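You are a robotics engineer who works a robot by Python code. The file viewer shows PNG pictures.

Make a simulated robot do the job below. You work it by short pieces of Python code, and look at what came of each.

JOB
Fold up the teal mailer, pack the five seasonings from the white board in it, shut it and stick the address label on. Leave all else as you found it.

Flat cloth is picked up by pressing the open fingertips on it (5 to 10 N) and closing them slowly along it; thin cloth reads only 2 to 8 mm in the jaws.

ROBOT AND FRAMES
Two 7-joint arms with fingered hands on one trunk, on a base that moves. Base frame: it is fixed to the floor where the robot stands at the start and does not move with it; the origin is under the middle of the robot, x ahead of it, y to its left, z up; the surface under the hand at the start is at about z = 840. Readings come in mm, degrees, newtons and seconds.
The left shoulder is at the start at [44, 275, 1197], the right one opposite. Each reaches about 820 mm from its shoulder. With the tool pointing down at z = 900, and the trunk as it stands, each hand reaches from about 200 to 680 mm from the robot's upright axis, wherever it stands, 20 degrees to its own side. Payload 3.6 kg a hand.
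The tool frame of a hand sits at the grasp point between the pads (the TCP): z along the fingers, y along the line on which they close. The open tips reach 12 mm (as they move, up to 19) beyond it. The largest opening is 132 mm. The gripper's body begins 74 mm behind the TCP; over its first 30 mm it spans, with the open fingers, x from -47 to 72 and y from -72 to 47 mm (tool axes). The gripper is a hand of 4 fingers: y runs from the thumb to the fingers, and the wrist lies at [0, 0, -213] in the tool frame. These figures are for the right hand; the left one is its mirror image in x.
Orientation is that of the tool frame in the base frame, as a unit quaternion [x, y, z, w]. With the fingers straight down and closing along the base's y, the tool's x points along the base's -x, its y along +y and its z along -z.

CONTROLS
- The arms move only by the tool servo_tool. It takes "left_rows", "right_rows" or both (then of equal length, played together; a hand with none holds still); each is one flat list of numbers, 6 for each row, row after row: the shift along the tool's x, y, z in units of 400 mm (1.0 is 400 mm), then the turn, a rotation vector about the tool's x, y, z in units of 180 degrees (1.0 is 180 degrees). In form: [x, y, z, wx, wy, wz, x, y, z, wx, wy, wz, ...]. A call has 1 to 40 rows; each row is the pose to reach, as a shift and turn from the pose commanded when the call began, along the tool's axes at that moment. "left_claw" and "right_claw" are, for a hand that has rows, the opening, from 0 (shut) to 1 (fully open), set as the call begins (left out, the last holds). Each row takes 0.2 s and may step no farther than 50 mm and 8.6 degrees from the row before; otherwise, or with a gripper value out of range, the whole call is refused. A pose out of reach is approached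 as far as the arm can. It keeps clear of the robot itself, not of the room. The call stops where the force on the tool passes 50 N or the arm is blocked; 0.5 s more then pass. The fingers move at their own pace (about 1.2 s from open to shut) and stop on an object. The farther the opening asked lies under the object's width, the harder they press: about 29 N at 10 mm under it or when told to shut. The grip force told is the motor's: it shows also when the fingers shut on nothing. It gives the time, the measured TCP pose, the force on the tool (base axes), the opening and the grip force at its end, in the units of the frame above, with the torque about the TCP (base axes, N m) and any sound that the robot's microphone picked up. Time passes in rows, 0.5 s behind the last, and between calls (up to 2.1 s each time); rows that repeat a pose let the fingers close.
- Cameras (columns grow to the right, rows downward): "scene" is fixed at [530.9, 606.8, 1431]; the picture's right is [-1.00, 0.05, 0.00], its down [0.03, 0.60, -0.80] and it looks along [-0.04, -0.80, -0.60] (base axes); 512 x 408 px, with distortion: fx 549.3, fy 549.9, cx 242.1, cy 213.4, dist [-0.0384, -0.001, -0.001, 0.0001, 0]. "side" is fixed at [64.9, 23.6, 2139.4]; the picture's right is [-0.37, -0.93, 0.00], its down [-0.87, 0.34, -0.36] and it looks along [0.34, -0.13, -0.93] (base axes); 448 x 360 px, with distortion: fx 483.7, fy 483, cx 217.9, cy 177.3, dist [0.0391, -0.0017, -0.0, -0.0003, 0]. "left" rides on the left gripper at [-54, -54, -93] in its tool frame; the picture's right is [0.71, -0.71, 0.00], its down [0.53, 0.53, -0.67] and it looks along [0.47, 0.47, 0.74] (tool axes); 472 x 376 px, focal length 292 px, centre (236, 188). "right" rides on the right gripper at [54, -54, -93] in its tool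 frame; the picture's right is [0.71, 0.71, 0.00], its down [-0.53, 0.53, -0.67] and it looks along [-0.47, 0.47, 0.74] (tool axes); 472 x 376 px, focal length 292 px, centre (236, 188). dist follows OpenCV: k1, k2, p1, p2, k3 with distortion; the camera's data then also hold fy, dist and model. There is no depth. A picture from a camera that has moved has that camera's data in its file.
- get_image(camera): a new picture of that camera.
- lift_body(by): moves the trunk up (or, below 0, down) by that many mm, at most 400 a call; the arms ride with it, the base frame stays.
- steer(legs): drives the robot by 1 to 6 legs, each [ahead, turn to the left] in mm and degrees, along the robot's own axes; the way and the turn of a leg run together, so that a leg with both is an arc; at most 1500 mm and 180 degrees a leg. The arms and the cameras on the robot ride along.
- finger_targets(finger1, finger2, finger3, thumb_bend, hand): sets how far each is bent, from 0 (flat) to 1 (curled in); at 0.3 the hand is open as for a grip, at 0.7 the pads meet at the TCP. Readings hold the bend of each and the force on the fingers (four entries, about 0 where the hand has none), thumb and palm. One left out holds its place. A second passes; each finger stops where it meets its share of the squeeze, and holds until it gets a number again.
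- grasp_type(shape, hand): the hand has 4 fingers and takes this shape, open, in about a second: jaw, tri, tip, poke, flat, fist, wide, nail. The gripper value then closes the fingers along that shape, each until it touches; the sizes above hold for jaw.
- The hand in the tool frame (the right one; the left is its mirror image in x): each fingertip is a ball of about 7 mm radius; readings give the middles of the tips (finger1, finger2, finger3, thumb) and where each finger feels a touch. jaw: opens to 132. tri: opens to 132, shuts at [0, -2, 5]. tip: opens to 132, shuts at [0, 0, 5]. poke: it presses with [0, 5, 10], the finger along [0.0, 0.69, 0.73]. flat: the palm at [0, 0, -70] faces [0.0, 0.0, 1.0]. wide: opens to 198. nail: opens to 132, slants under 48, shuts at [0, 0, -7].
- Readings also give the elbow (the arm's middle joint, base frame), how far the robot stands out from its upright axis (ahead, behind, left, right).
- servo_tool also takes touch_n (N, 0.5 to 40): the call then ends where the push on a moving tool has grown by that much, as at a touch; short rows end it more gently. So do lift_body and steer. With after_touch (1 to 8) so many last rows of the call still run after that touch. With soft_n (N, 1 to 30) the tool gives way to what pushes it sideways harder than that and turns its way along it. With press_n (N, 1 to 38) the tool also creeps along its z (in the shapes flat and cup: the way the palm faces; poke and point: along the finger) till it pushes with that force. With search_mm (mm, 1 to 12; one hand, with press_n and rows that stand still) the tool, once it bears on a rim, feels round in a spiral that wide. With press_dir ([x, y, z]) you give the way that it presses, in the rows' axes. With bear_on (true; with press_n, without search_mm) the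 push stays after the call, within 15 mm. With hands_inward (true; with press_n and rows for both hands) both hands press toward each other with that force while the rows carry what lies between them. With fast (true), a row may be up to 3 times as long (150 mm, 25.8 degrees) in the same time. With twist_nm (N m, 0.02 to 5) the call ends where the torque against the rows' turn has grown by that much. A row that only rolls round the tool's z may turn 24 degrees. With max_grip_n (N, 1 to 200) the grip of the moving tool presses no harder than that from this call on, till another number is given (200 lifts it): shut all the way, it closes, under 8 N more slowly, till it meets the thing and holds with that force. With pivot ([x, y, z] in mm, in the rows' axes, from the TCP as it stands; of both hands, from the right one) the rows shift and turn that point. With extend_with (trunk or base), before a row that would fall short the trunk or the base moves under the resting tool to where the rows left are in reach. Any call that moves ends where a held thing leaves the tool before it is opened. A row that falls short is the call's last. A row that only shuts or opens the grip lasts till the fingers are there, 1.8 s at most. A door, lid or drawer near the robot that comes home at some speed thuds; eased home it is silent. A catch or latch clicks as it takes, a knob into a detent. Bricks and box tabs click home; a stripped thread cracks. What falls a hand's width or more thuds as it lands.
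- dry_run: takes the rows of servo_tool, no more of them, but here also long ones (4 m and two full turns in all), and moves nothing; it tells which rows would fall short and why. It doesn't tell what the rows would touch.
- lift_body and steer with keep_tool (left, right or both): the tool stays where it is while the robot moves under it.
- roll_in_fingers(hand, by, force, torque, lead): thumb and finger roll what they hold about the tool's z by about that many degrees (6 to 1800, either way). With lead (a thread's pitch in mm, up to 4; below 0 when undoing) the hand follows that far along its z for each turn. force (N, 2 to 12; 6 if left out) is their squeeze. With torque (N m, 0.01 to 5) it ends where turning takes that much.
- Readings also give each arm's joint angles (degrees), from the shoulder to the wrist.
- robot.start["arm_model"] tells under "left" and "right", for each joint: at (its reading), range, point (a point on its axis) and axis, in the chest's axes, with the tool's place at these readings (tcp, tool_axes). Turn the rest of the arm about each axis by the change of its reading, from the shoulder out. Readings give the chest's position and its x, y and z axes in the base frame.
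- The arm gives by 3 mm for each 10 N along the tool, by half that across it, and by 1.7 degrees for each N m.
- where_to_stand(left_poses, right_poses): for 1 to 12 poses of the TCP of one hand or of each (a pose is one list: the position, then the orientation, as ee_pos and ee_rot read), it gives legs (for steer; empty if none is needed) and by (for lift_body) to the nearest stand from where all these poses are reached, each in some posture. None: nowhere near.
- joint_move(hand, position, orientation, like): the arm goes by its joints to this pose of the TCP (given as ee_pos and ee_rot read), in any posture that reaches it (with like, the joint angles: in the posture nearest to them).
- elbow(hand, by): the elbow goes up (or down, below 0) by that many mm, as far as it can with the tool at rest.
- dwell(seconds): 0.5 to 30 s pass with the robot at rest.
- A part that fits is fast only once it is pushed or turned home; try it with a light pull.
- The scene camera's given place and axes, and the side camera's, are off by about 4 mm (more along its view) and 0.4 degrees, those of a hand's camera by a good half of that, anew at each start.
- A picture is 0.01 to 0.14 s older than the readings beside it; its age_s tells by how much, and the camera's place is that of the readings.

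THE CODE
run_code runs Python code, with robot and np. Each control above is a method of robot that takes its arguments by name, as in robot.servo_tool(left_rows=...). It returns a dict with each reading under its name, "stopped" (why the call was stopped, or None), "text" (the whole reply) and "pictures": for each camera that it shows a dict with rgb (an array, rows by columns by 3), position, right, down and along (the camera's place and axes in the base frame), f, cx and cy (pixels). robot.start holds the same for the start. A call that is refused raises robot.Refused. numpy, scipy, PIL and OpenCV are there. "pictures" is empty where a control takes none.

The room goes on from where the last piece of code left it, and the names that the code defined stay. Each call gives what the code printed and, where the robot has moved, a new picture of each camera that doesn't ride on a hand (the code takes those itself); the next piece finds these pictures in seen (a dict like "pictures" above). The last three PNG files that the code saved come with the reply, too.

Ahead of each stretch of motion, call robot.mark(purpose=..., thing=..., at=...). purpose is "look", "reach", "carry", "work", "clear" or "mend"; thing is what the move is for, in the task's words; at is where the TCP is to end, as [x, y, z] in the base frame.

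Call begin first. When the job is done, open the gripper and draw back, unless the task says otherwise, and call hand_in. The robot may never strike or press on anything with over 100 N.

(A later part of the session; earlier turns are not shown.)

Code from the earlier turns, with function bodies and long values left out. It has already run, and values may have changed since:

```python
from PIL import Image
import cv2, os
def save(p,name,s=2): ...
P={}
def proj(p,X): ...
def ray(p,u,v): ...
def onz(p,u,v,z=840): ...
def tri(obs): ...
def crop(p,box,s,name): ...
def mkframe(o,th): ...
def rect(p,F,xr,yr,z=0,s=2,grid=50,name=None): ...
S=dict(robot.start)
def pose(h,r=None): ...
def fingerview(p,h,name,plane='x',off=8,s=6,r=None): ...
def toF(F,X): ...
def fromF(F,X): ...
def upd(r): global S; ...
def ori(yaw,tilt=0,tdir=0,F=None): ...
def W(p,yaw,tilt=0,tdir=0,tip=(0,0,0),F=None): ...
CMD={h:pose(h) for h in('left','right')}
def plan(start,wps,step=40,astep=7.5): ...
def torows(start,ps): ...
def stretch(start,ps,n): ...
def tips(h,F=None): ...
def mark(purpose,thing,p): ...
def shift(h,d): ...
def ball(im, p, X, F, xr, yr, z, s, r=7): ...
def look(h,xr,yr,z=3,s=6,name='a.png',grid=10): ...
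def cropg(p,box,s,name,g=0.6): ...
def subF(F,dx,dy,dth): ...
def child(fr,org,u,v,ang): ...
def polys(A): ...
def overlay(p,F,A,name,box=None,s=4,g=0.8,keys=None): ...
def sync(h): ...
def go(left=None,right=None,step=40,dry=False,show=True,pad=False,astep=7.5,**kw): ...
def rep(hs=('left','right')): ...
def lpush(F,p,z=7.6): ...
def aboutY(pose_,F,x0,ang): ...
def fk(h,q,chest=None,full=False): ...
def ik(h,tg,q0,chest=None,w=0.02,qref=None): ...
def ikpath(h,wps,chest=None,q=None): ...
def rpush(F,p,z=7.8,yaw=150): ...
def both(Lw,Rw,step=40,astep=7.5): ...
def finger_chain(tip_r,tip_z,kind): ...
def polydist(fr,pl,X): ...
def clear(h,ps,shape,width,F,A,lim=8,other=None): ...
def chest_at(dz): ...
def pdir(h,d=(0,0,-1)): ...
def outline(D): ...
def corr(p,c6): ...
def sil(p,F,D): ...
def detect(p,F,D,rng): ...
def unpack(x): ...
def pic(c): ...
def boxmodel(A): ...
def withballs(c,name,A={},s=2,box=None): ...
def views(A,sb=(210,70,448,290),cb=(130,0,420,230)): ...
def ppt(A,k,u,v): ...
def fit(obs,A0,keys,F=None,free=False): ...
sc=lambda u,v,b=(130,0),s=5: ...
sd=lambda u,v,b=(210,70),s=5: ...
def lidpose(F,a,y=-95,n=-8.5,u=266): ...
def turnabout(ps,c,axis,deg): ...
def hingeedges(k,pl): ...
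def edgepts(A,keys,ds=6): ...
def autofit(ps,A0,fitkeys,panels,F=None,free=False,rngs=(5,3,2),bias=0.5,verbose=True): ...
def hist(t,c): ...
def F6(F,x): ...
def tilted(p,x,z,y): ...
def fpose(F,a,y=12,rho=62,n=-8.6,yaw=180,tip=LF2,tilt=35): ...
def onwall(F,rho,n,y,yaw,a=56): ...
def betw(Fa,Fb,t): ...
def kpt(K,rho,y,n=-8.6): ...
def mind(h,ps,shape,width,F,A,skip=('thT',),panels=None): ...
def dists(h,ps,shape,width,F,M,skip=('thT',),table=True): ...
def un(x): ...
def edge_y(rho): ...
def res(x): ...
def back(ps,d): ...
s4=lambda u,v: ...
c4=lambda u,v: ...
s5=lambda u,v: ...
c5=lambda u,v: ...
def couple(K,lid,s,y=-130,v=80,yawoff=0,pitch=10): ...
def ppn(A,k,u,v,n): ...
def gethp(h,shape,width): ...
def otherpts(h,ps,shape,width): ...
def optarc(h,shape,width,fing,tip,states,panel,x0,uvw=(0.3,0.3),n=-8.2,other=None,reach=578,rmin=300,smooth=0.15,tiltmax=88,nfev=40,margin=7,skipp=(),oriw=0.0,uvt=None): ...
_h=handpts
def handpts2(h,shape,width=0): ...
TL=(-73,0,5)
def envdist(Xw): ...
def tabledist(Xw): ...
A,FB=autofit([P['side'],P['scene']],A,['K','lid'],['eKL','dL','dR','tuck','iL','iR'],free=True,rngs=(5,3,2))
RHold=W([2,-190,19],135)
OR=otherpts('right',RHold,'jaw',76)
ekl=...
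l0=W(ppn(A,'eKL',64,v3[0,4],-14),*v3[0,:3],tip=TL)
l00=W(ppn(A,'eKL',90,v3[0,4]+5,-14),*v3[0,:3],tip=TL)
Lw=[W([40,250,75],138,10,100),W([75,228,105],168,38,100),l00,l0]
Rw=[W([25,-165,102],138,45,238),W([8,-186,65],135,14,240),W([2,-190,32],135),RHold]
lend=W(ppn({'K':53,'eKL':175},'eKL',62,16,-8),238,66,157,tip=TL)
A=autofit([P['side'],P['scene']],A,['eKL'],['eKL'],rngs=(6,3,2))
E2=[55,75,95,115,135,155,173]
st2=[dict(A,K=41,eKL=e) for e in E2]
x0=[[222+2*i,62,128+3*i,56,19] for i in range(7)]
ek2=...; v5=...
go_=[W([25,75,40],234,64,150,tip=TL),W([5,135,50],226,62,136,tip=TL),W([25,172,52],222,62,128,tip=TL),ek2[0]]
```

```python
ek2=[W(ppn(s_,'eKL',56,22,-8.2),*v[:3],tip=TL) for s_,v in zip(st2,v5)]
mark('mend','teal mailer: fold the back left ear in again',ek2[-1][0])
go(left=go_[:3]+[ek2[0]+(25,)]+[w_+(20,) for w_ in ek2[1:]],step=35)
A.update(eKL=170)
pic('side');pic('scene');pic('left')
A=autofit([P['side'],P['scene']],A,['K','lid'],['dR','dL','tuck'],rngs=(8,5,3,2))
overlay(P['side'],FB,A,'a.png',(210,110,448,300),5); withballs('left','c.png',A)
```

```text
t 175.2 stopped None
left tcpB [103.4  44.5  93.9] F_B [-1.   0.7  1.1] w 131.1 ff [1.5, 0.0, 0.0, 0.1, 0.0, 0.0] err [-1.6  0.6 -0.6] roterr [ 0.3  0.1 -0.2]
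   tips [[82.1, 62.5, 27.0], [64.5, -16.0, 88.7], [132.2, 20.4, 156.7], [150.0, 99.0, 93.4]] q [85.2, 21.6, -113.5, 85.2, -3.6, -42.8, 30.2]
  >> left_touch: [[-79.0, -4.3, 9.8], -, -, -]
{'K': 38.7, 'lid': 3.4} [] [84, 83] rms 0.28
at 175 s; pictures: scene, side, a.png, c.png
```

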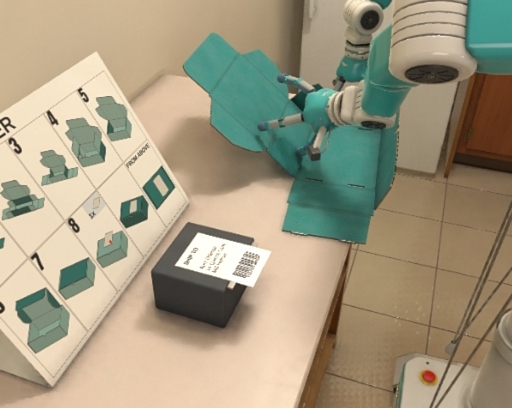

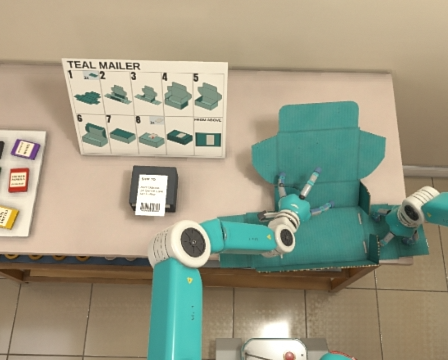

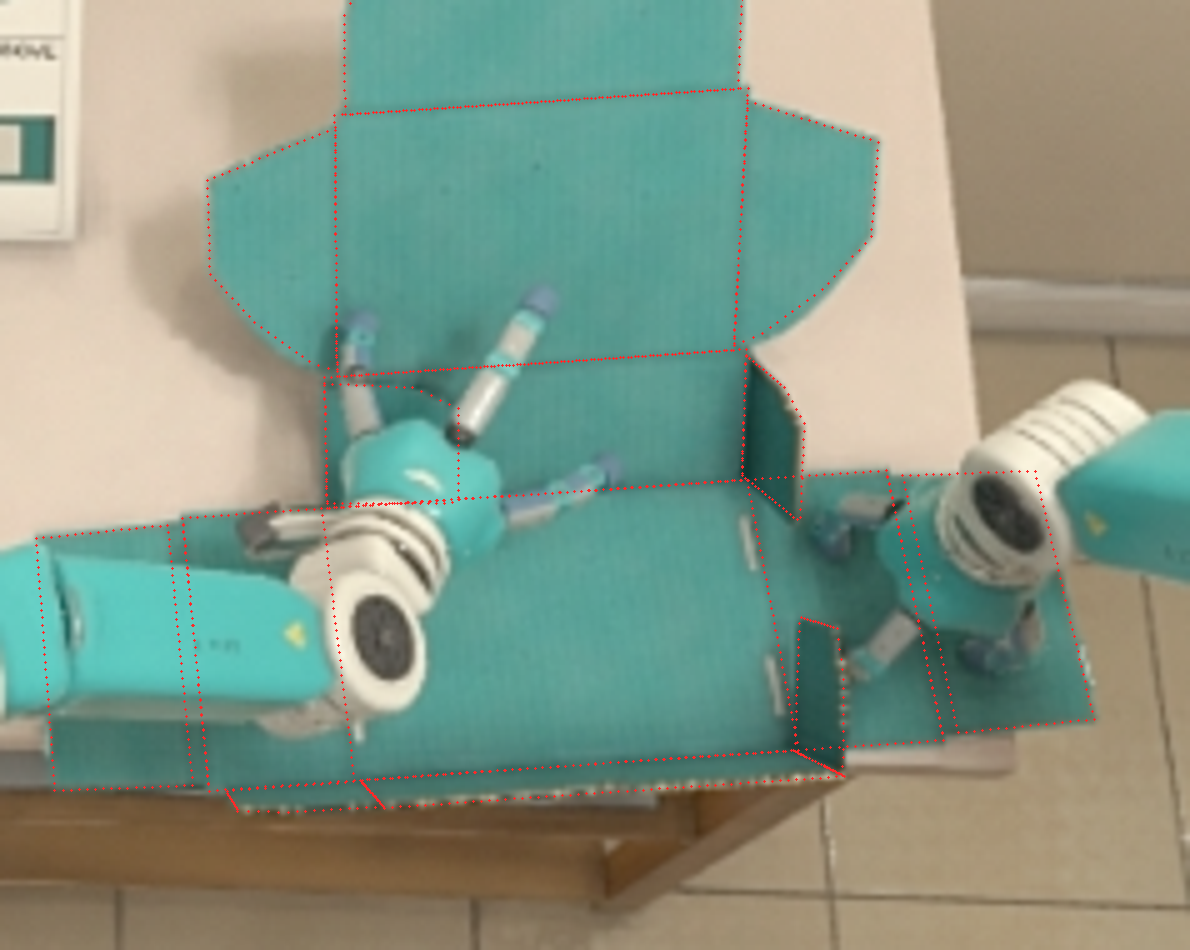

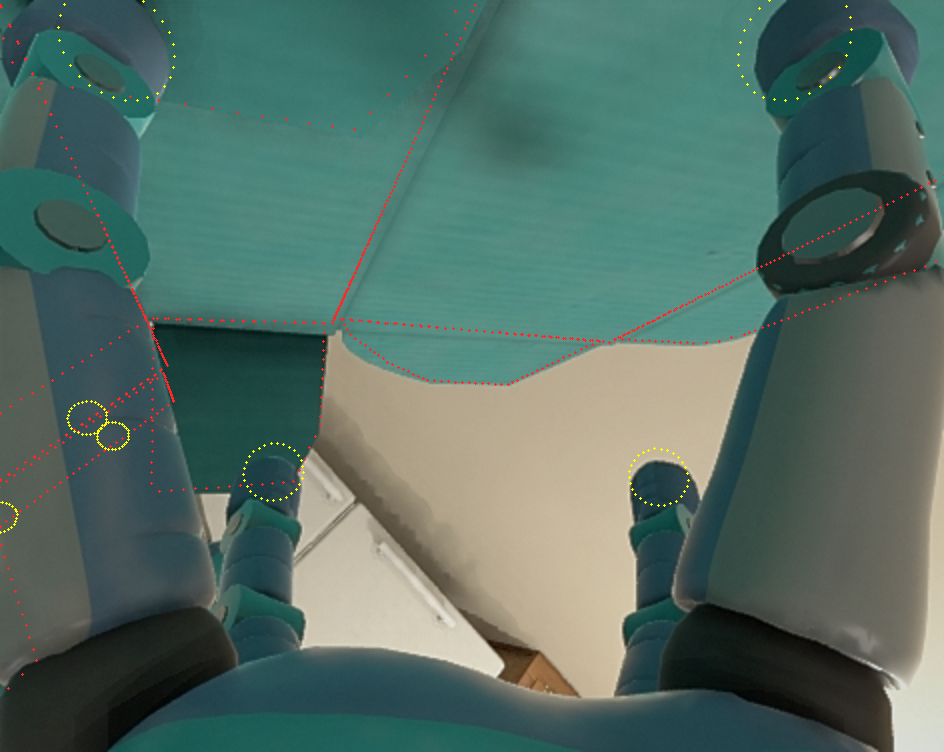

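```python
Ab=dict(A,eKL=86)
E3=[0,20,40,60,80,100,120,140,158,173]
stFL=[dict(Ab,F=f,eFL=e) for e,f in zip(E3,[69,76,78,78,78,77,74,70,68,66])]
x0=[[205-1*i,66,114-1*i,56,[26,26,26,26,26,25,23,20,18,17][i]] for i in range(10)]
efl,v4=optarc('left','jaw',132,'f1',TL,stFL,'eFL',x0,uvw=(0.5,0.6),other=OR,oriw=0.08,margin=10,rmin=290)
relL=[ek2[5],ek2[4],ek2[3],ek2[2],ek2[1]]
m1=W([-20,185,50],212,66,120,tip=TL); m2=W([-80,212,36],*v4[0,:3],tip=TL); m3=W(ppn(stFL[0],'eFL',86,28,-20),*v4[0,:3],tip=TL); m4=W(ppn(stFL[0],'eFL',60,26,-15),*v4[0,:3],tip=TL)
for p_ in plan(ek2[1],[m1,m2,m3,m4],14): print(np.round(toF(FB,p_[0])),clear('left',p_,'jaw',132,FB,Ab,12))
go(left=relL+[m1,m2,m3,m4]+efl,dry=True)
```

```text
cost 1
{'K': 39, 'lid': 3, 'F': 69, 'tuck': -2, 'dR': 9, 'eFR': 84, 'eKR': 84, 'eKL': 86} [203.  70. 118.  56.  26.] 343 eFL/f1T:0 eFL/f1b:1 eFL/f1c:1
{'K': 39, 'lid': 3, 'F': 76, 'tuck': -2, 'dR': 9, 'eFR': 84, 'eKR': 84, 'eKL': 86, 'eFL': 20} [203.  68. 116.  56.  26.] 357 eFL/f1T:0 eFL/f1c:3 eFL/f1b:5
{'K': 39, 'lid': 3, 'F': 78, 'tuck': -2, 'dR': 9, 'eFR': 84, 'eKR': 84, 'eKL': 86, 'eFL': 40} [202.  67. 114.  56.  26.] 374 eFL/f1T:0 eFL/f1c:4
{'K': 39, 'lid': 3, 'F': 78, 'tuck': -2, 'dR': 9, 'eFR': 84, 'eKR': 84, 'eKL': 86, 'eFL': 60} [201.  67. 112.  56.  26.] 390 eFL/f1T:0 eFL/f1c:5
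{'K': 39, 'lid': 3, 'F': 78, 'tuck': -2, 'dR': 9, 'eFR': 84, 'eKR': 84, 'eKL': 86, 'eFL': 80} [201.  66. 110.  56.  26.] 403 eFL/f1T:0 eFL/f1c:6
{'K': 39, 'lid': 3, 'F': 77, 'tuck': -2, 'dR': 9, 'eFR': 84, 'eKR': 84, 'eKL': 86, 'eFL': 100} [200.  66. 109.  56.  25.] 413 eFL/f1T:0 eFL/f1c:6
{'K': 39, 'lid': 3, 'F': 74, 'tuck': -2, 'dR': 9, 'eFR': 84, 'eKR': 84, 'eKL': 86, 'eFL': 120} [200.  65. 107.  56.  23.] 418 eFL/f1T:0 eFL/f1c:5
{'K': 39, 'lid': 3, 'F': 70, 'tuck': -2, 'dR': 9, 'eFR': 84, 'eKR': 84, 'eKL': 86, 'eFL': 140} [199.  65. 105.  56.  20.] 421 eFL/f1T:0 eFL/f1c:5
{'K': 39, 'lid': 3, 'F': 68, 'tuck': -2, 'dR': 9, 'eFR': 84, 'eKR': 84, 'eKL': 86, 'eFL': 158} [199.  64. 103.  56.  18.] 425 eFL/f1T:0 eFL/f1c:4
{'K': 39, 'lid': 3, 'F': 66, 'tuck': -2, 'dR': 9, 'eFR': 84, 'eKR': 84, 'eKL': 86, 'eFL': 173} [198.  63. 100.  56.  17.] 429 eFL/f1T:0 eFL/f1c:3
[ 70. 130. 122.] 
[ 58. 136. 122.] 
[ 45. 142. 121.] 
[ 33. 148. 120.] 
[ 20. 153. 120.] 
[  7. 159. 119.] 
[ -5. 165. 119.] 
[-17. 169. 117.] 
[-29. 173. 114.] 
[-41. 178. 112.] 
[-52. 182. 110.] 
[-64. 186. 108.] 
[-76. 191. 106.] 
[-84. 188. 101.] eFL/f1T:11
[-93. 185.  95.] eFL/f1T:11
[-101.  182.   90.] 
[-98. 169.  90.] eFL/f1T:9 eFL/f1c:11
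[-96. 156.  90.] eFL/f1T:7 eFL/f1c:7 eFL/f1b:8
22 rows every row is in reach []
at 175 s; pictures: scene, side
```

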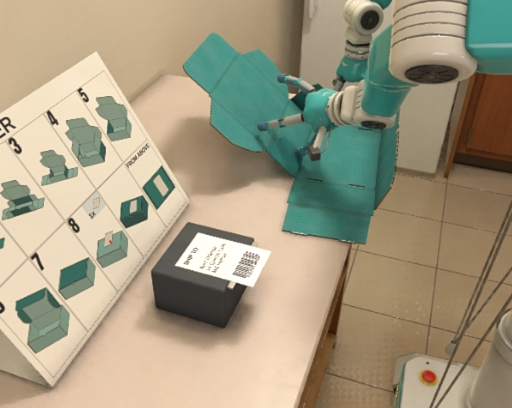

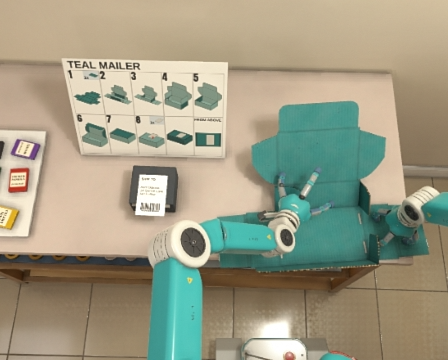

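```python
mark('reach','teal mailer: front left ear',m4[0])
go(left=[w_+(25,) for w_ in relL]+[m1,m2,m3+(20,),m4+(20,)],step=35,show=False)
mark('work','teal mailer: fold the front left ear in',efl[-1][0])
go(left=efl,step=22)
A.update(eKL=86,eFL=170,F=66)
pic('side');pic('scene');pic('left')
A,FB=autofit([P['side'],P['scene']],A,['K','lid'],['dR','dL','tuck','iL','iR'],free=True,rngs=(4,3,2))
overlay(P['side'],FB,A,'a.png',(210,110,448,300),5); withballs('left','c.png',A)
```

```text
t 181.4 stopped None
left tcpB [-53.1  36.   91.3] F_B [2.1 1.9 2.5] w 131.4 ff [2.9, 0.1, 0.0, 0.0, 0.1, 0.1] err [1.3 0.1 1.7] roterr [ 0.3 -0.3 -0.1]
   tips [[-67.3, 60.5, 26.9], [-121.7, 14.7, 97.4], [-36.8, 0.9, 153.4], [16.7, 47.6, 79.5]] q [73.2, 36.7, -102.7, 101.5, -41.3, -9.5, 35.2]
  >> left_touch: [[-74.4, 4.2, 12.2], -, -, -]
{'K': 40.8, 'lid': 3.4} [ 0.3  0.5 -0.2] [133, 135] rms 0.29
at 182 s; pictures: scene, side, a.png, c.png
```

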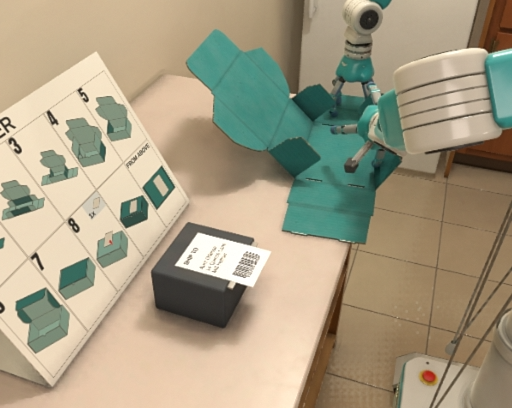

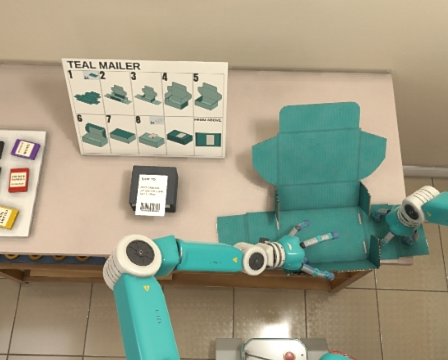

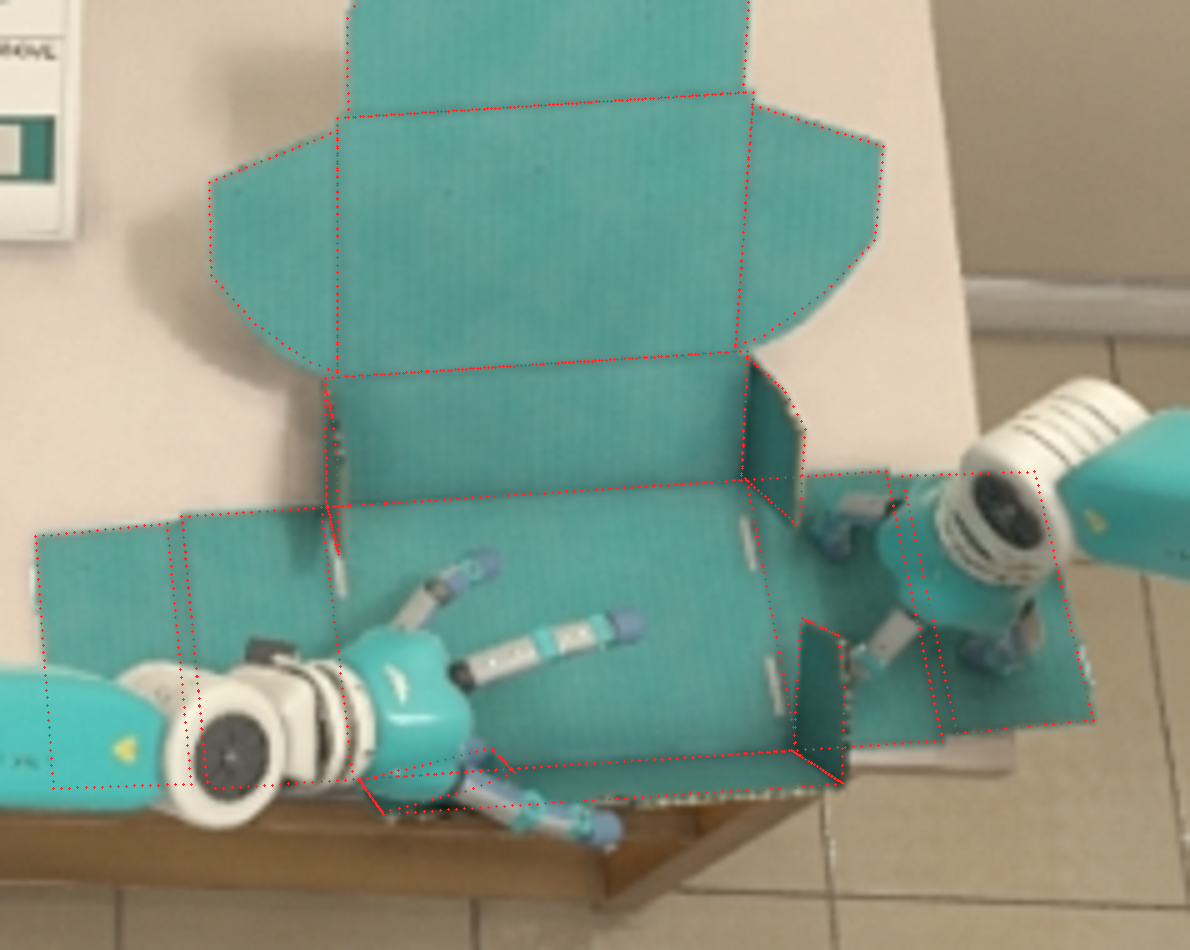

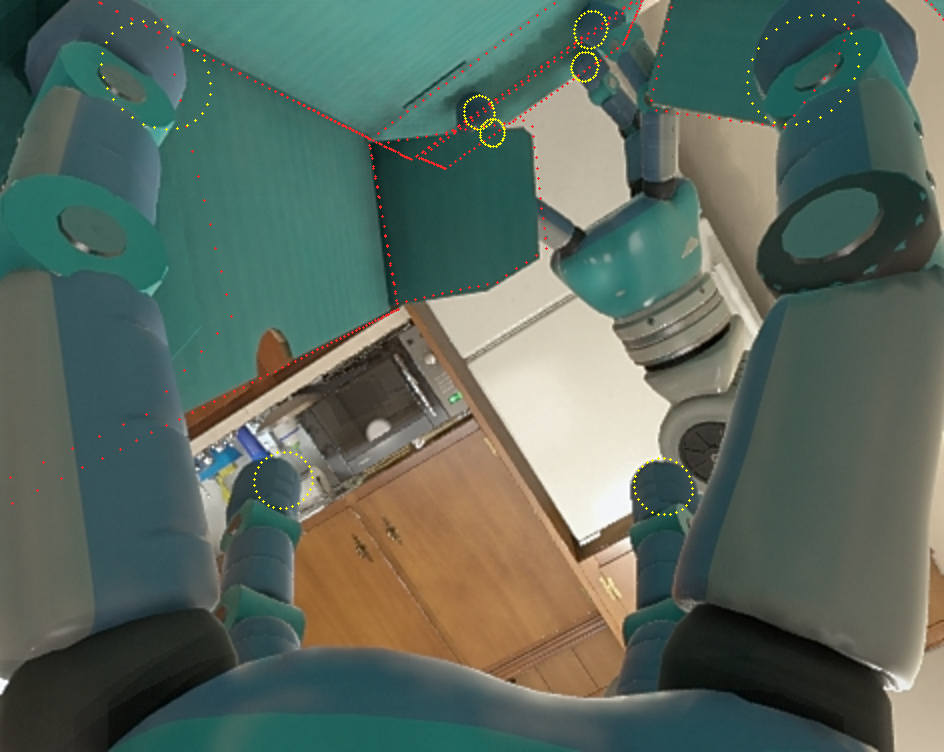

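```python
A.update(eFL=86,F=67)
relF=[efl[8],efl[7],efl[6],efl[5],efl[4],efl[3]]
Vpre=W([25,175,88],200,62,95)
for p_ in plan(efl[3],[Vpre],14): print(np.round(toF(FB,p_[0])),clear('left',p_,'jaw',132,FB,A,12))
mark('reach','teal mailer: front and back walls, from the left end',Vpre[0])
go(left=relF+[Vpre],step=25)
upd(robot.finger_targets(hand='left',finger1=0.45,finger2=0.08,finger3=0.45,thumb_bend=0.08))
print(S['left_fingertips'],S['left_bend'],S['text'][:600])
pic('side');pic('scene');pic('left')
A=autofit([P['side'],P['scene']],A,['K','lid','F'],['dR','dL','tuck','F'],rngs=(4,3,2))
withballs('side','a.png',A,6,(190,130,400,300)); withballs('scene','b.png',A,5,(220,60,460,260)); withballs('left','c.png',A)
```

```text
[-21. 136. 102.] 
[-12. 144.  99.] 
[ -3. 152.  97.] 
[  7. 160.  94.] 
[ 16. 167.  91.] 
[ 25. 175.  88.] 
t 184.2 stopped None
left tcpB [ 23.7 175.6  87.6] F_B [-0.2 -0.2  0.1] w 131.3 ff [0.0, 0.0, 0.1, 0.2, 0.0, 0.0] err [-1.3  0.6 -0.4] roterr [-0.1 -0.   0. ]
   tips [[2.2, 201.8, 23.7], [-44.3, 156.0, 101.2], [45.7, 140.2, 147.8], [92.1, 185.5, 68.4]] q [48.0, 48.9, -66.0, 86.5, -49.4, 34.5, 27.8]
[[-51.0, 0.2, 5.9], [0.0, 93.7, -8.2], [49.4, -0.1, 5.7], [0.3, -93.9, -8.1]] [0.43, 0.08, 0.44, 0.1] time: 185.5
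left_ee_pos: [346.9, -204.6, 927.6]
left_ee_rot: [0.619, -0.594, 0.266, 0.44]
left_contact_force: [-0.6, 0.3, 0.3]
left_mean force: [0.04, -0.22, 0.0]
left_wrist_torque: [0.0, 0.0, 0.0]
left_grip_width: 92.5
left_gripper_force: 0.2
left_shape: fingers
left_bend: [0.43, 0.08, 0.44, 0.1]
left_finger forces: [0.0, 0.0, 0.1, 0.0, 0.0, 0.0]
left_fingertips: [[-51.0, 0.2, 5.9], [0.0, 93.7, -8.2], [49.4, -0.1, 5.7], [0.3, -93.9, -8.1]]
left_joint angles: [48.0, 49.0, -66.1, 86.6, -49.4, 34.4, 27.8]
left_elbow: [258.8, 220.6, 1121.4]
right_ee_pos: [216.0, -546.0, 855.5]
right_ee_rot: [-0.2
{'K': 40.4, 'lid': 3.9, 'F': 62.6} [] [87, 121] rms 0.38
at 186 s; pictures: scene, side, a.png, b.png, c.png
```

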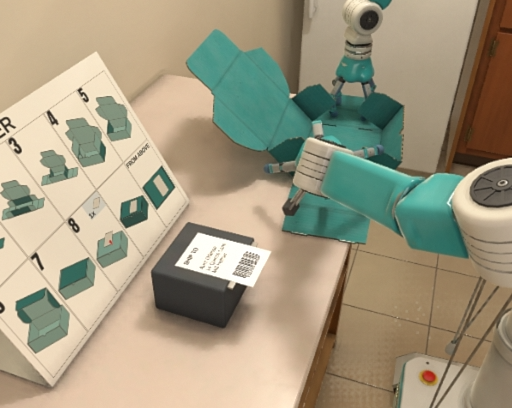

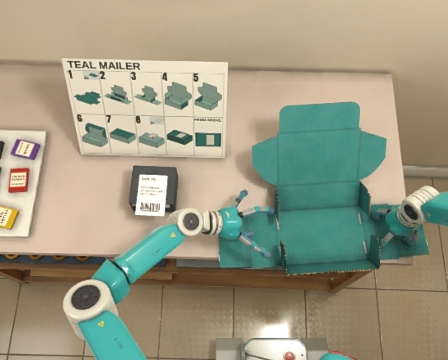

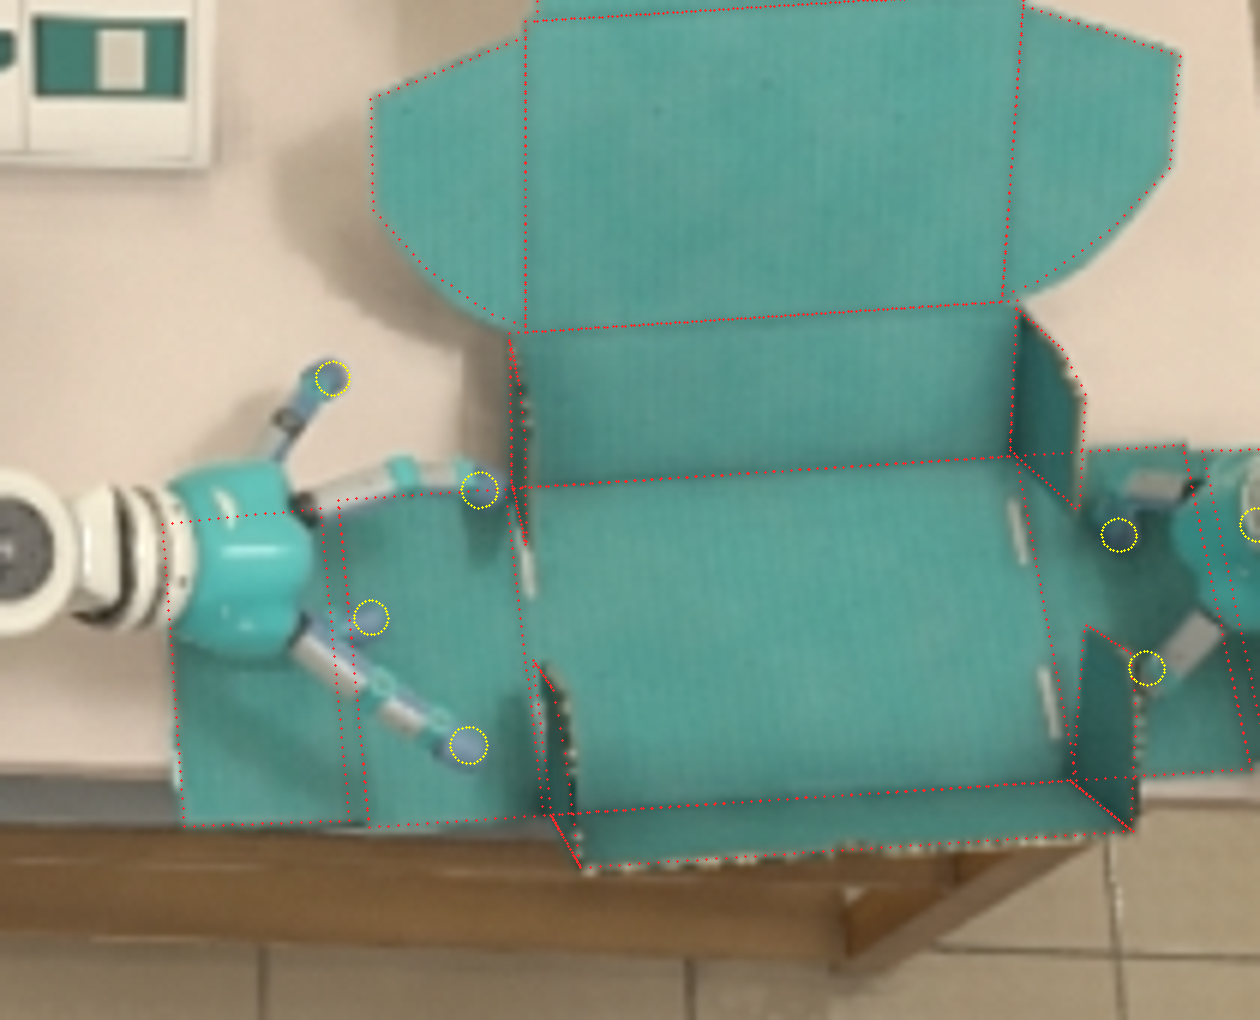

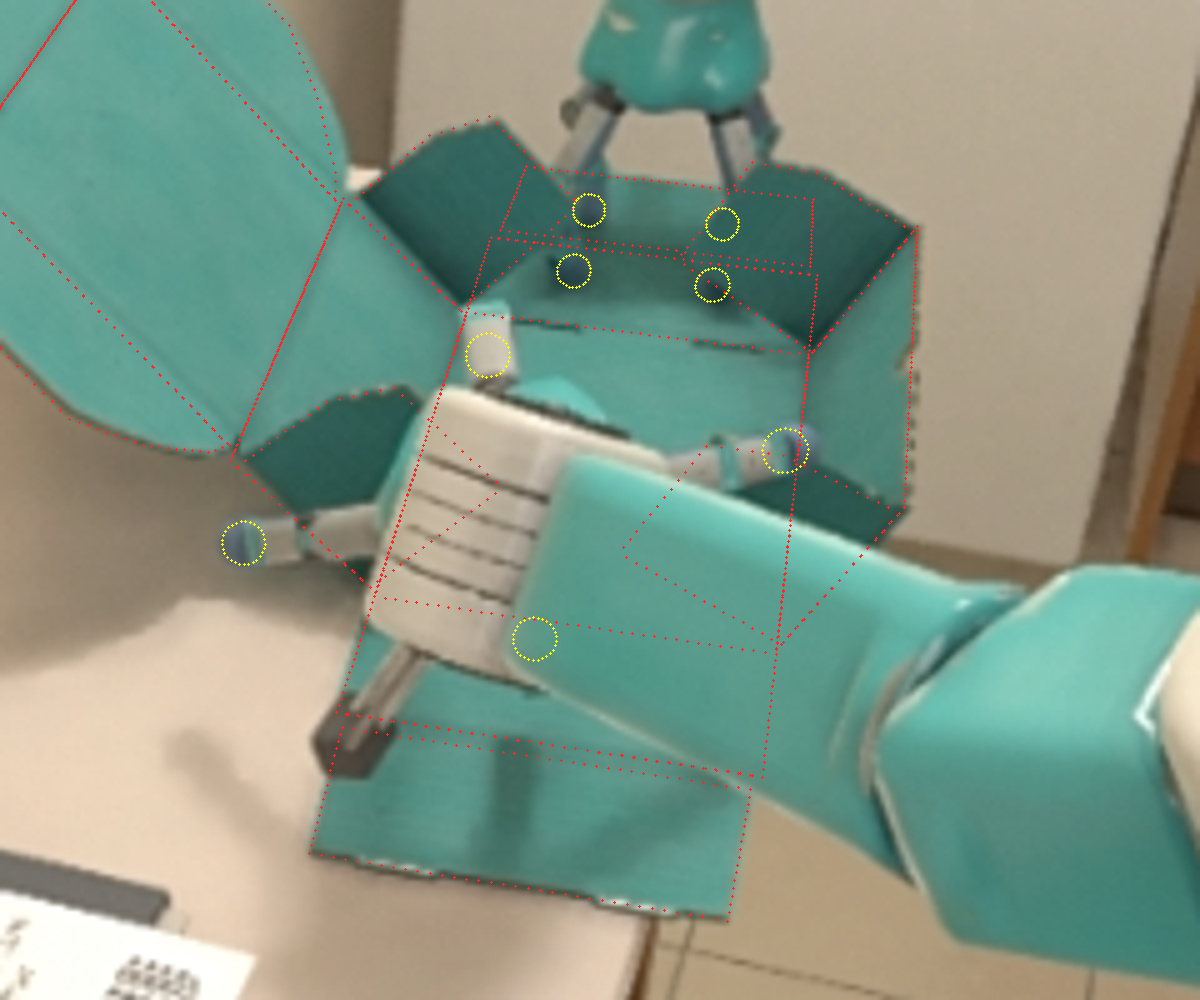

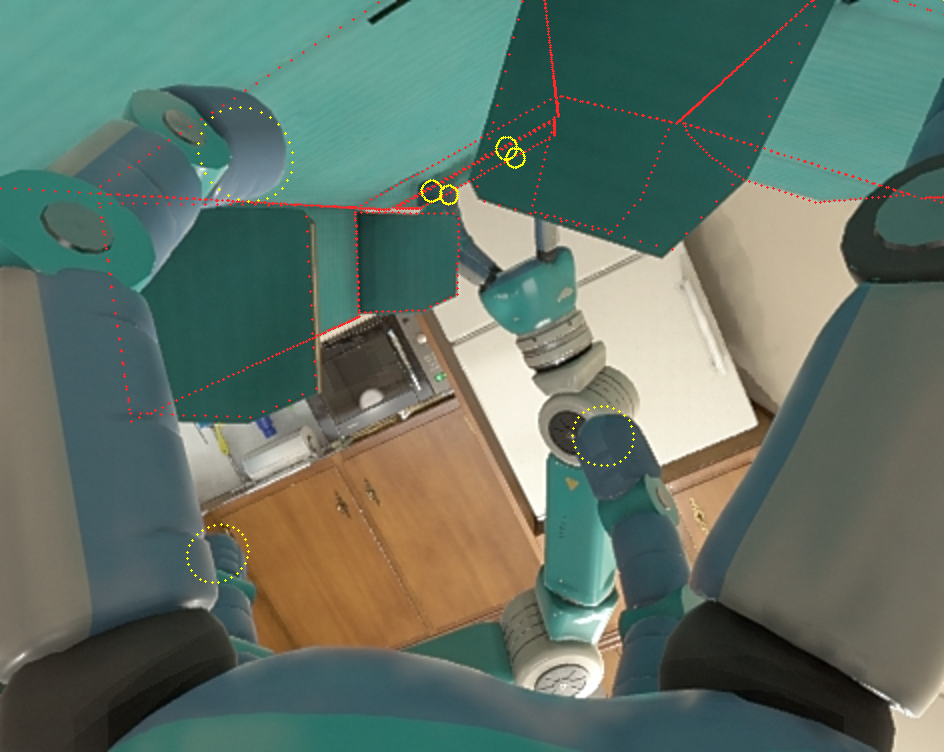

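```python
upd(robot.finger_targets(hand='left',finger1=0.53,finger2=0.0,finger3=0.5,thumb_bend=0.0))
print(S['left_fingertips'],S['left_bend'])
def chain(r):
    if r<=73: return np.array(finger_chain(r,5,'jaw'),float)
    a=np.array(finger_chain(73,5,'jaw'),float); b=np.array([(33,-77),(61,-45.5),(80,-24),(94,-8)],float)
    if r<=94: return a+(b-a)*(r-73)/21
    th_=np.arcsin((r-33)/92); return np.array([(33+l*np.sin(th_),-77+l*np.cos(th_)) for l in(0,42,71,92)])
def handpts3(h,shape,width=0):
    if shape!='cust': return handpts2(h,shape,width)
    n,X,r_=_h(h,'jaw',76); X=X.copy(); sg=1 if h=='right' else -1; k=0
    for d,r in zip([(sg,0),(0,1),(-sg,0),(0,-1)],width):
        ch=np.array([(q*d[0],q*d[1],z) for q,z in chain(r)])
        for i in range(3):
            for t in np.linspace(0,1,5)[1:]: X[k]=ch[i]+(ch[i+1]-ch[i])*t; k+=1
    return n,X,r_
handpts=handpts3
def drawhand(c,h,shape,width,name,box,s):
    overlay(P[c],FB,A,name,box,s); im=np.array(Image.open(name)); X,r_=otherpts(h,pose(h),shape,width)
    for x,q in zip(X[:48],r_): u=(proj(P[c],x)-box[:2])*s; cv2.circle(im,(int(u[0]),int(u[1])),3,(255,255,0),-1)
    Image.fromarray(im).save(name)
rv=tuple(round(float(np.hypot(*t[:2]))) for t in S['left_fingertips']); print(rv)
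pic('side');pic('scene')
drawhand('side','left','cust',rv,'a.png',(190,170,310,280),9); drawhand('scene','left','cust',rv,'b.png',(240,100,420,240),7)
```

```text
[[-35.1, 0.3, 5.9], [0.2, 99.2, -12.6], [40.5, -0.3, 6.2], [-0.3, -98.0, -11.6]] [0.52, 0.0, 0.5, 0.05]
(35, 99, 41, 98)
at 187 s; pictures: scene, side, a.png, b.png
```

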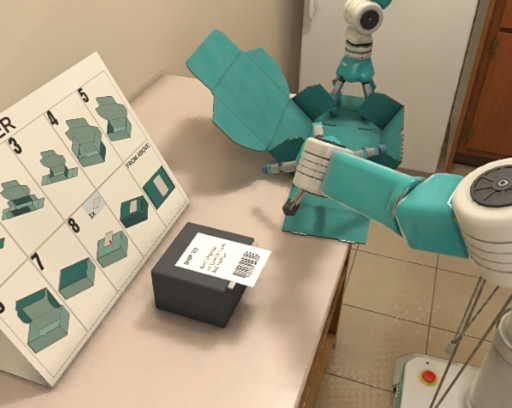

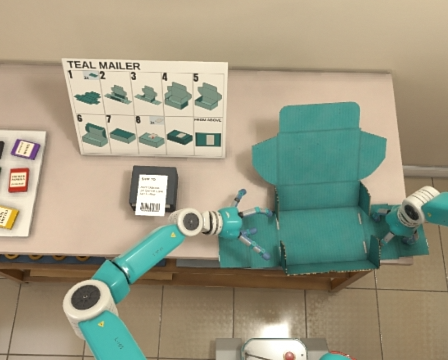

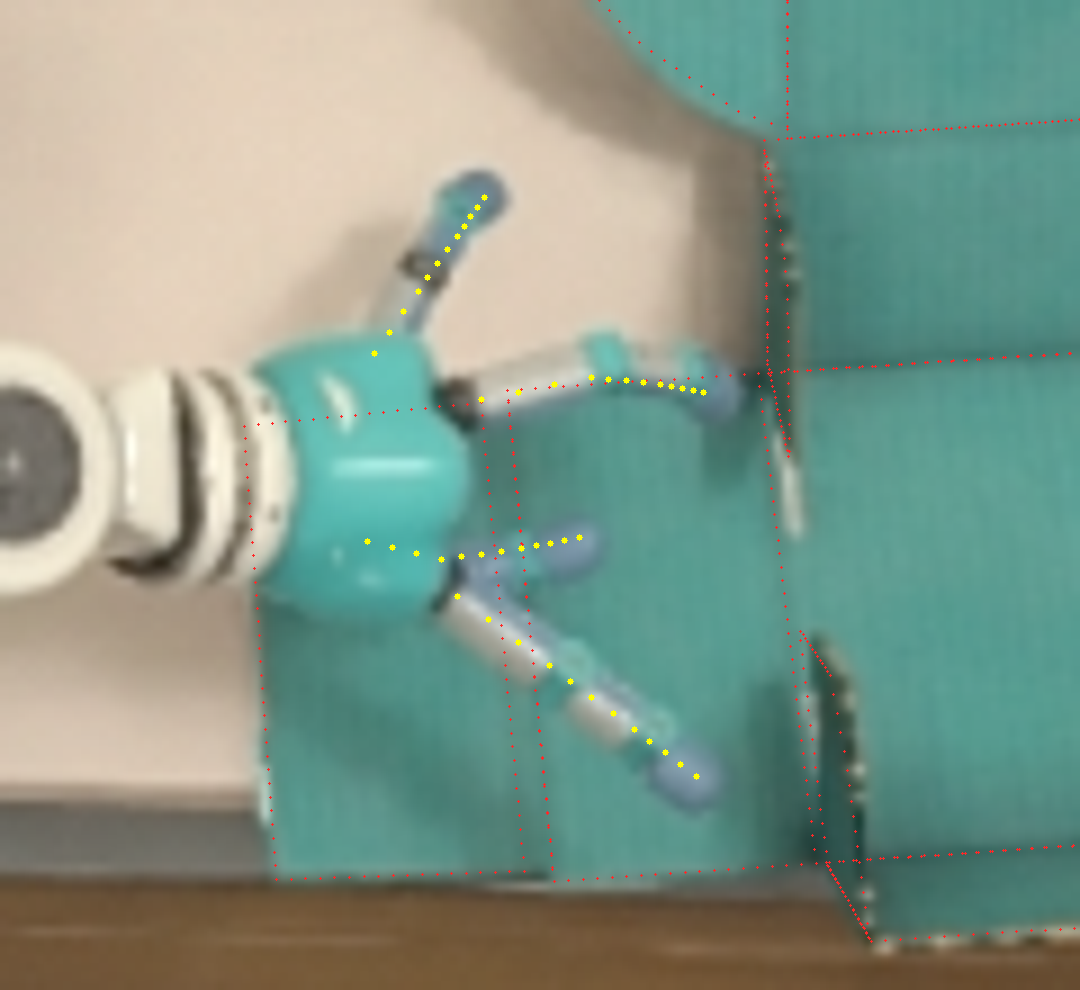

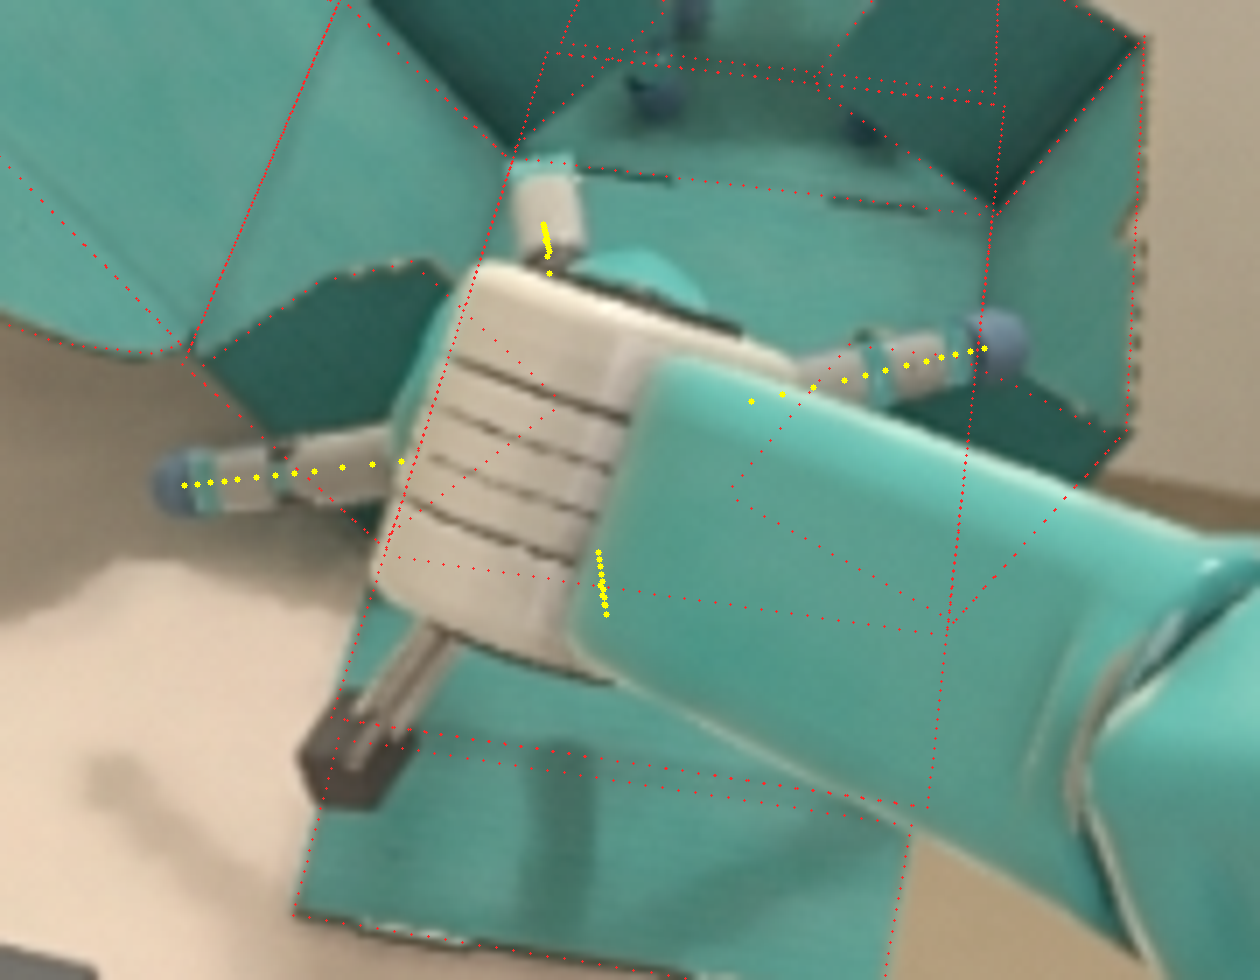

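```python
CT=np.array([0,-83,-17.]); CF=np.array([0,83,-17.])
def corner(w,ang,rho): return ppn({w:ang},w,rho,118.4,-1.4)
def wallang(w,ps,A_,lo=30,hi=100,width=None,h='left'):
    """smallest wall angle at which the V finger no longer cuts the wall"""
    n,X,r_=gethp(h,'cust',width or rv); f='th' if w=='K' else 'f2'; idx=[i for i,q in enumerate(n) if q.startswith(f)]
    Xf=X[idx]; Xf=np.concatenate([np.linspace(Xf[i],Xf[i+1],8) for i in range(3,11)]); XF=toF(FB,Xf@ps[1].T+ps[0])
    for a in np.arange(hi,lo,-0.5):
        if (polydist(*boxmodel({w:a})[w],XF)-7.3).min()<0: return a
Vs=[]
for K,rho,td,roll,t in((34,60,70,24,58),(42,60,70,22,58),(55,58,72,14,60),(70,57,74,4,61),(82,58,76,-3,62),(89,60,78,-6,62)):
    ps=W(corner('K',K,rho),td+90+roll,t,td,tip=CT); Vs.append(ps)
    print(K,wallang('K',ps,A),np.round(toF(FB,np.array([[-35,0,6],[0,99,-12],[0,-98,-12]])@ps[1].T+ps[0])).tolist(),clear('left',ps,'cust',rv,FB,dict(A,K=max(K,40)),10))
for K,rho,td,roll,t in((90,60,84,-6,62),(90,59,89,-5,62),(88,56,90,-2,62),(85,54,90,0,62)):
    ps=W(corner('K',K,rho),td+90+roll,t,td,tip=CT); Vs.append(ps)
    print(K,wallang('K',ps,A),wallang('F',ps,A),np.round(toF(FB,np.array([[-35,0,6],[0,99,-12],[0,-98,-12]])@ps[1].T+ps[0])).tolist(),clear('left',ps,'cust',rv,FB,dict(A,K=K),10))
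```

```text
34 37.0 [[35.0, 130.0, 23.0], [-44.0, 134.0, 94.0], [140.0, 113.0, 26.0]] K/thb:2 eKL/thb:2 K/thc:3 eKL/thc:3 eFL/f2T:7 K/thT:9 eKL/thT:9
42 44.5 [[31.0, 132.0, 27.0], [-50.0, 138.0, 96.0], [135.0, 112.0, 33.0]] K/thc:-2 eKL/thc:-2 K/thb:0 eKL/thb:0 K/thT:3 eKL/thT:3 lid/thc:9
55 56.5 [[22.0, 134.0, 25.0], [-65.0, 148.0, 84.0], [124.0, 112.0, 42.0]] K/thc:-1 eKL/thc:-1 K/thb:1 eKL/thb:1 K/thT:3 eKL/thT:3
70 71.0 [[14.0, 136.0, 18.0], [-80.0, 158.0, 63.0], [111.0, 111.0, 51.0]] K/thc:-1 eKL/thc:-1 K/thb:1 eKL/thb:1 K/thT:3 eKL/thT:4 eKL/f1T:9
82 82.5 [[7.0, 136.0, 13.0], [-90.0, 162.0, 48.0], [99.0, 110.0, 57.0]] K/thc:0 eKL/thc:0 K/thb:1 eKL/thb:1 K/thT:3 eKL/thT:4 sL/f1T:4
89 89.0 [[2.0, 135.0, 12.0], [-97.0, 160.0, 42.0], [92.0, 110.0, 60.0]] K/thc:0 eKL/thc:0 K/thb:1 eKL/thb:1 sL/f1T:3 K/thT:4 eKL/thT:4
90 90.0 None [[-1.0, 127.0, 12.0], [-102.0, 142.0, 42.0], [92.0, 112.0, 60.0]] eKL/f1T:-1 K/thc:0 eKL/thc:0 K/thb:1 eKL/thb:1 sL/f1T:3 K/thT:4
90 90.0 60.5 [[-2.0, 119.0, 12.0], [-103.0, 125.0, 44.0], [93.0, 113.0, 59.0]] eKL/f1T:-2 K/thc:0 eKL/f1c:0 eKL/thc:0 F/f2T:1 K/thb:1 eFL/f2T:1
88 88.0 76.0 [[-2.0, 116.0, 13.0], [-102.0, 117.0, 49.0], [95.0, 114.0, 55.0]] F/f2T:-8 eFL/f2T:-8 eFL/f2c:-2 eKL/f1T:-2 eKL/f1c:-1 K/thc:0 eKL/thc:0
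85 85.5 83.0 [[-0.0, 115.0, 13.0], [-99.0, 114.0, 53.0], [98.0, 114.0, 53.0]] eFL/f2T:-8 F/f2T:-5 eFL/f2c:-5 eKL/f1T:-3 eKL/f1c:-2 K/thc:0 eFL/f2b:0
at 187 s; pictures: none, as the robot has not moved
```

```python
Vs=[]
def showV(ps,K,F=63): print(wallang('K',ps,A),wallang('F',ps,A),np.round(toF(FB,np.array([[-35,0,6],[0,99,-12],[0,-98,-12]])@ps[1].T+ps[0])).tolist(),clear('left',ps,'cust',rv,FB,dict(A,K=K,F=F),10))
CT2=np.array([0,-82,-18.])
for K,rho,td,roll,t in((30,62,70,25,58),(42,60,70,22,58),(55,58,72,14,60),(70,59,74,3,61),(82,63,76,-7,62),(90,67,80,-12,62),(91,68,86,-12,62),(91,68,90,-12,62),(90,64,92,-9,62)):
    ps=W(corner('K',K,rho),td+90+roll,t,td,tip=CT2); Vs.append(ps); showV(ps,max(K,40))
for dy in(0,-2,-4):
  for dx in(1,2,3):
    ps=W([dx,118.4+dy,53],180,62,90,tip=(0,0,-19)); print(dx,dy,end=' '); showV(ps,85,89)
```

```text
33.0 None [[40.0, 128.0, 21.0], [-39.0, 132.0, 93.0], [144.0, 112.0, 22.0]] eFL/f2T:4 K/thb:5 eKL/thb:5 eKL/f3a:6 K/thc:8 eKL/f3b:8 eKL/thc:8
44.5 None [[32.0, 131.0, 26.0], [-50.0, 137.0, 95.0], [135.0, 112.0, 32.0]] K/thc:-2 eKL/thc:-2 K/thb:-1 eKL/thb:-1 K/thT:4 eKL/thT:4 lid/thc:9
56.5 None [[23.0, 133.0, 24.0], [-64.0, 147.0, 83.0], [125.0, 111.0, 42.0]] K/thc:-1 eKL/thc:-1 K/thb:0 eKL/thb:0 K/thT:4 eKL/thT:5
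71.0 None [[16.0, 136.0, 18.0], [-78.0, 159.0, 62.0], [112.0, 109.0, 53.0]] K/thc:-1 eKL/thc:-1 K/thb:0 eKL/thb:0 K/thT:4 eKL/thT:5 eKL/f1T:8
82.5 None [[12.0, 137.0, 13.0], [-86.0, 167.0, 41.0], [101.0, 109.0, 62.0]] K/thb:0 K/thc:0 eKL/thb:0 eKL/thc:0 sL/f1T:3 K/thT:4 eKL/thT:5
90.5 None [[7.0, 134.0, 12.0], [-94.0, 161.0, 32.0], [92.0, 109.0, 69.0]] K/thc:0 eKL/thc:0 K/thb:1 eKL/thb:1 sL/f1T:3 K/thT:4 eKL/f1T:4
91.5 None [[4.0, 126.0, 13.0], [-99.0, 143.0, 33.0], [92.0, 110.0, 70.0]] eKL/f1T:-3 K/thc:0 eKL/thc:0 K/thb:1 eKL/thb:1 sL/f1T:4 K/thT:5
91.5 None [[4.0, 121.0, 13.0], [-100.0, 131.0, 33.0], [92.0, 112.0, 70.0]] eKL/f1T:-8 K/thb:0 K/thc:0 eKL/thb:0 eKL/thc:0 eKL/f1c:1 base/f1T:4
90.5 68.0 [[2.0, 117.0, 12.0], [-101.0, 120.0, 38.0], [94.0, 112.0, 65.0]] eKL/f1T:-7 eKL/f1c:-4 F/f2T:-2 eFL/f2T:-2 K/thb:0 K/thc:0 eKL/thb:0
1 0 85.5 86.0 [[1.0, 113.0, 10.0], [-98.0, 112.0, 50.0], [99.0, 112.0, 50.0]] eKL/f1c:-4 eFL/f1c:-3 eFL/f1T:-2 eKL/f1T:-2 K/thb:0 K/thc:0 eKL/thb:0
2 0 84.5 87.0 [[2.0, 113.0, 10.0], [-97.0, 112.0, 50.0], [100.0, 112.0, 50.0]] eKL/f1c:-5 eKL/f1T:-3 eFL/f1c:-2 eFL/f1T:-1 K/thb:0 eKL/thb:0 F/f2b:1
3 0 83.5 88.0 [[3.0, 113.0, 10.0], [-96.0, 112.0, 50.0], [101.0, 112.0, 50.0]] eKL/f1c:-6 eKL/f1T:-3 eFL/f1c:-1 eFL/f1T:0 F/f2b:1 F/f2c:1 K/thb:1
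1 -2 88.0 88.5 [[1.0, 111.0, 10.0], [-98.0, 110.0, 50.0], [99.0, 110.0, 50.0]] eKL/f1c:-4 eFL/f1c:-3 K/thb:-2 eKL/thb:-2 K/thc:-1 eKL/f1T:-1 eKL/f1b:-1
2 -2 87.0 89.5 [[2.0, 111.0, 10.0], [-97.0, 110.0, 50.0], [100.0, 110.0, 50.0]] eKL/f1c:-5 K/thb:-2 eFL/f1c:-2 eKL/thb:-2 F/f2b:-1 eFL/f2b:-1 eKL/f1T:-1
3 -2 86.0 90.5 [[3.0, 111.0, 10.0], [-96.0, 110.0, 50.0], [101.0, 110.0, 50.0]] eKL/f1c:-6 eKL/f1T:-2 F/f2b:-1 K/thb:-1 eFL/f1c:-1 eFL/f2b:-1 eKL/f1b:-1
1 -4 90.5 91.0 [[1.0, 109.0, 10.0], [-98.0, 108.0, 50.0], [99.0, 108.0, 50.0]] K/thb:-4 eKL/f1c:-4 eKL/thb:-4 eFL/f1c:-3 F/f2b:-2 K/thc:-2 eFL/f2b:-2
2 -4 89.5 92.0 [[2.0, 109.0, 10.0], [-97.0, 108.0, 50.0], [100.0, 108.0, 50.0]] eKL/f1c:-5 K/thb:-3 eKL/f1b:-3 eKL/thb:-3 F/f2b:-2 eFL/f1c:-2 eFL/f2b:-2
3 -4 88.5 93.0 [[3.0, 109.0, 10.0], [-96.0, 108.0, 50.0], [101.0, 108.0, 50.0]] eKL/f1c:-6 F/f2b:-3 eFL/f2b:-3 eKL/f1b:-3 K/thb:-2 eKL/thb:-2 F/f2c:-1
at 187 s; pictures: none, as the robot has not moved
```

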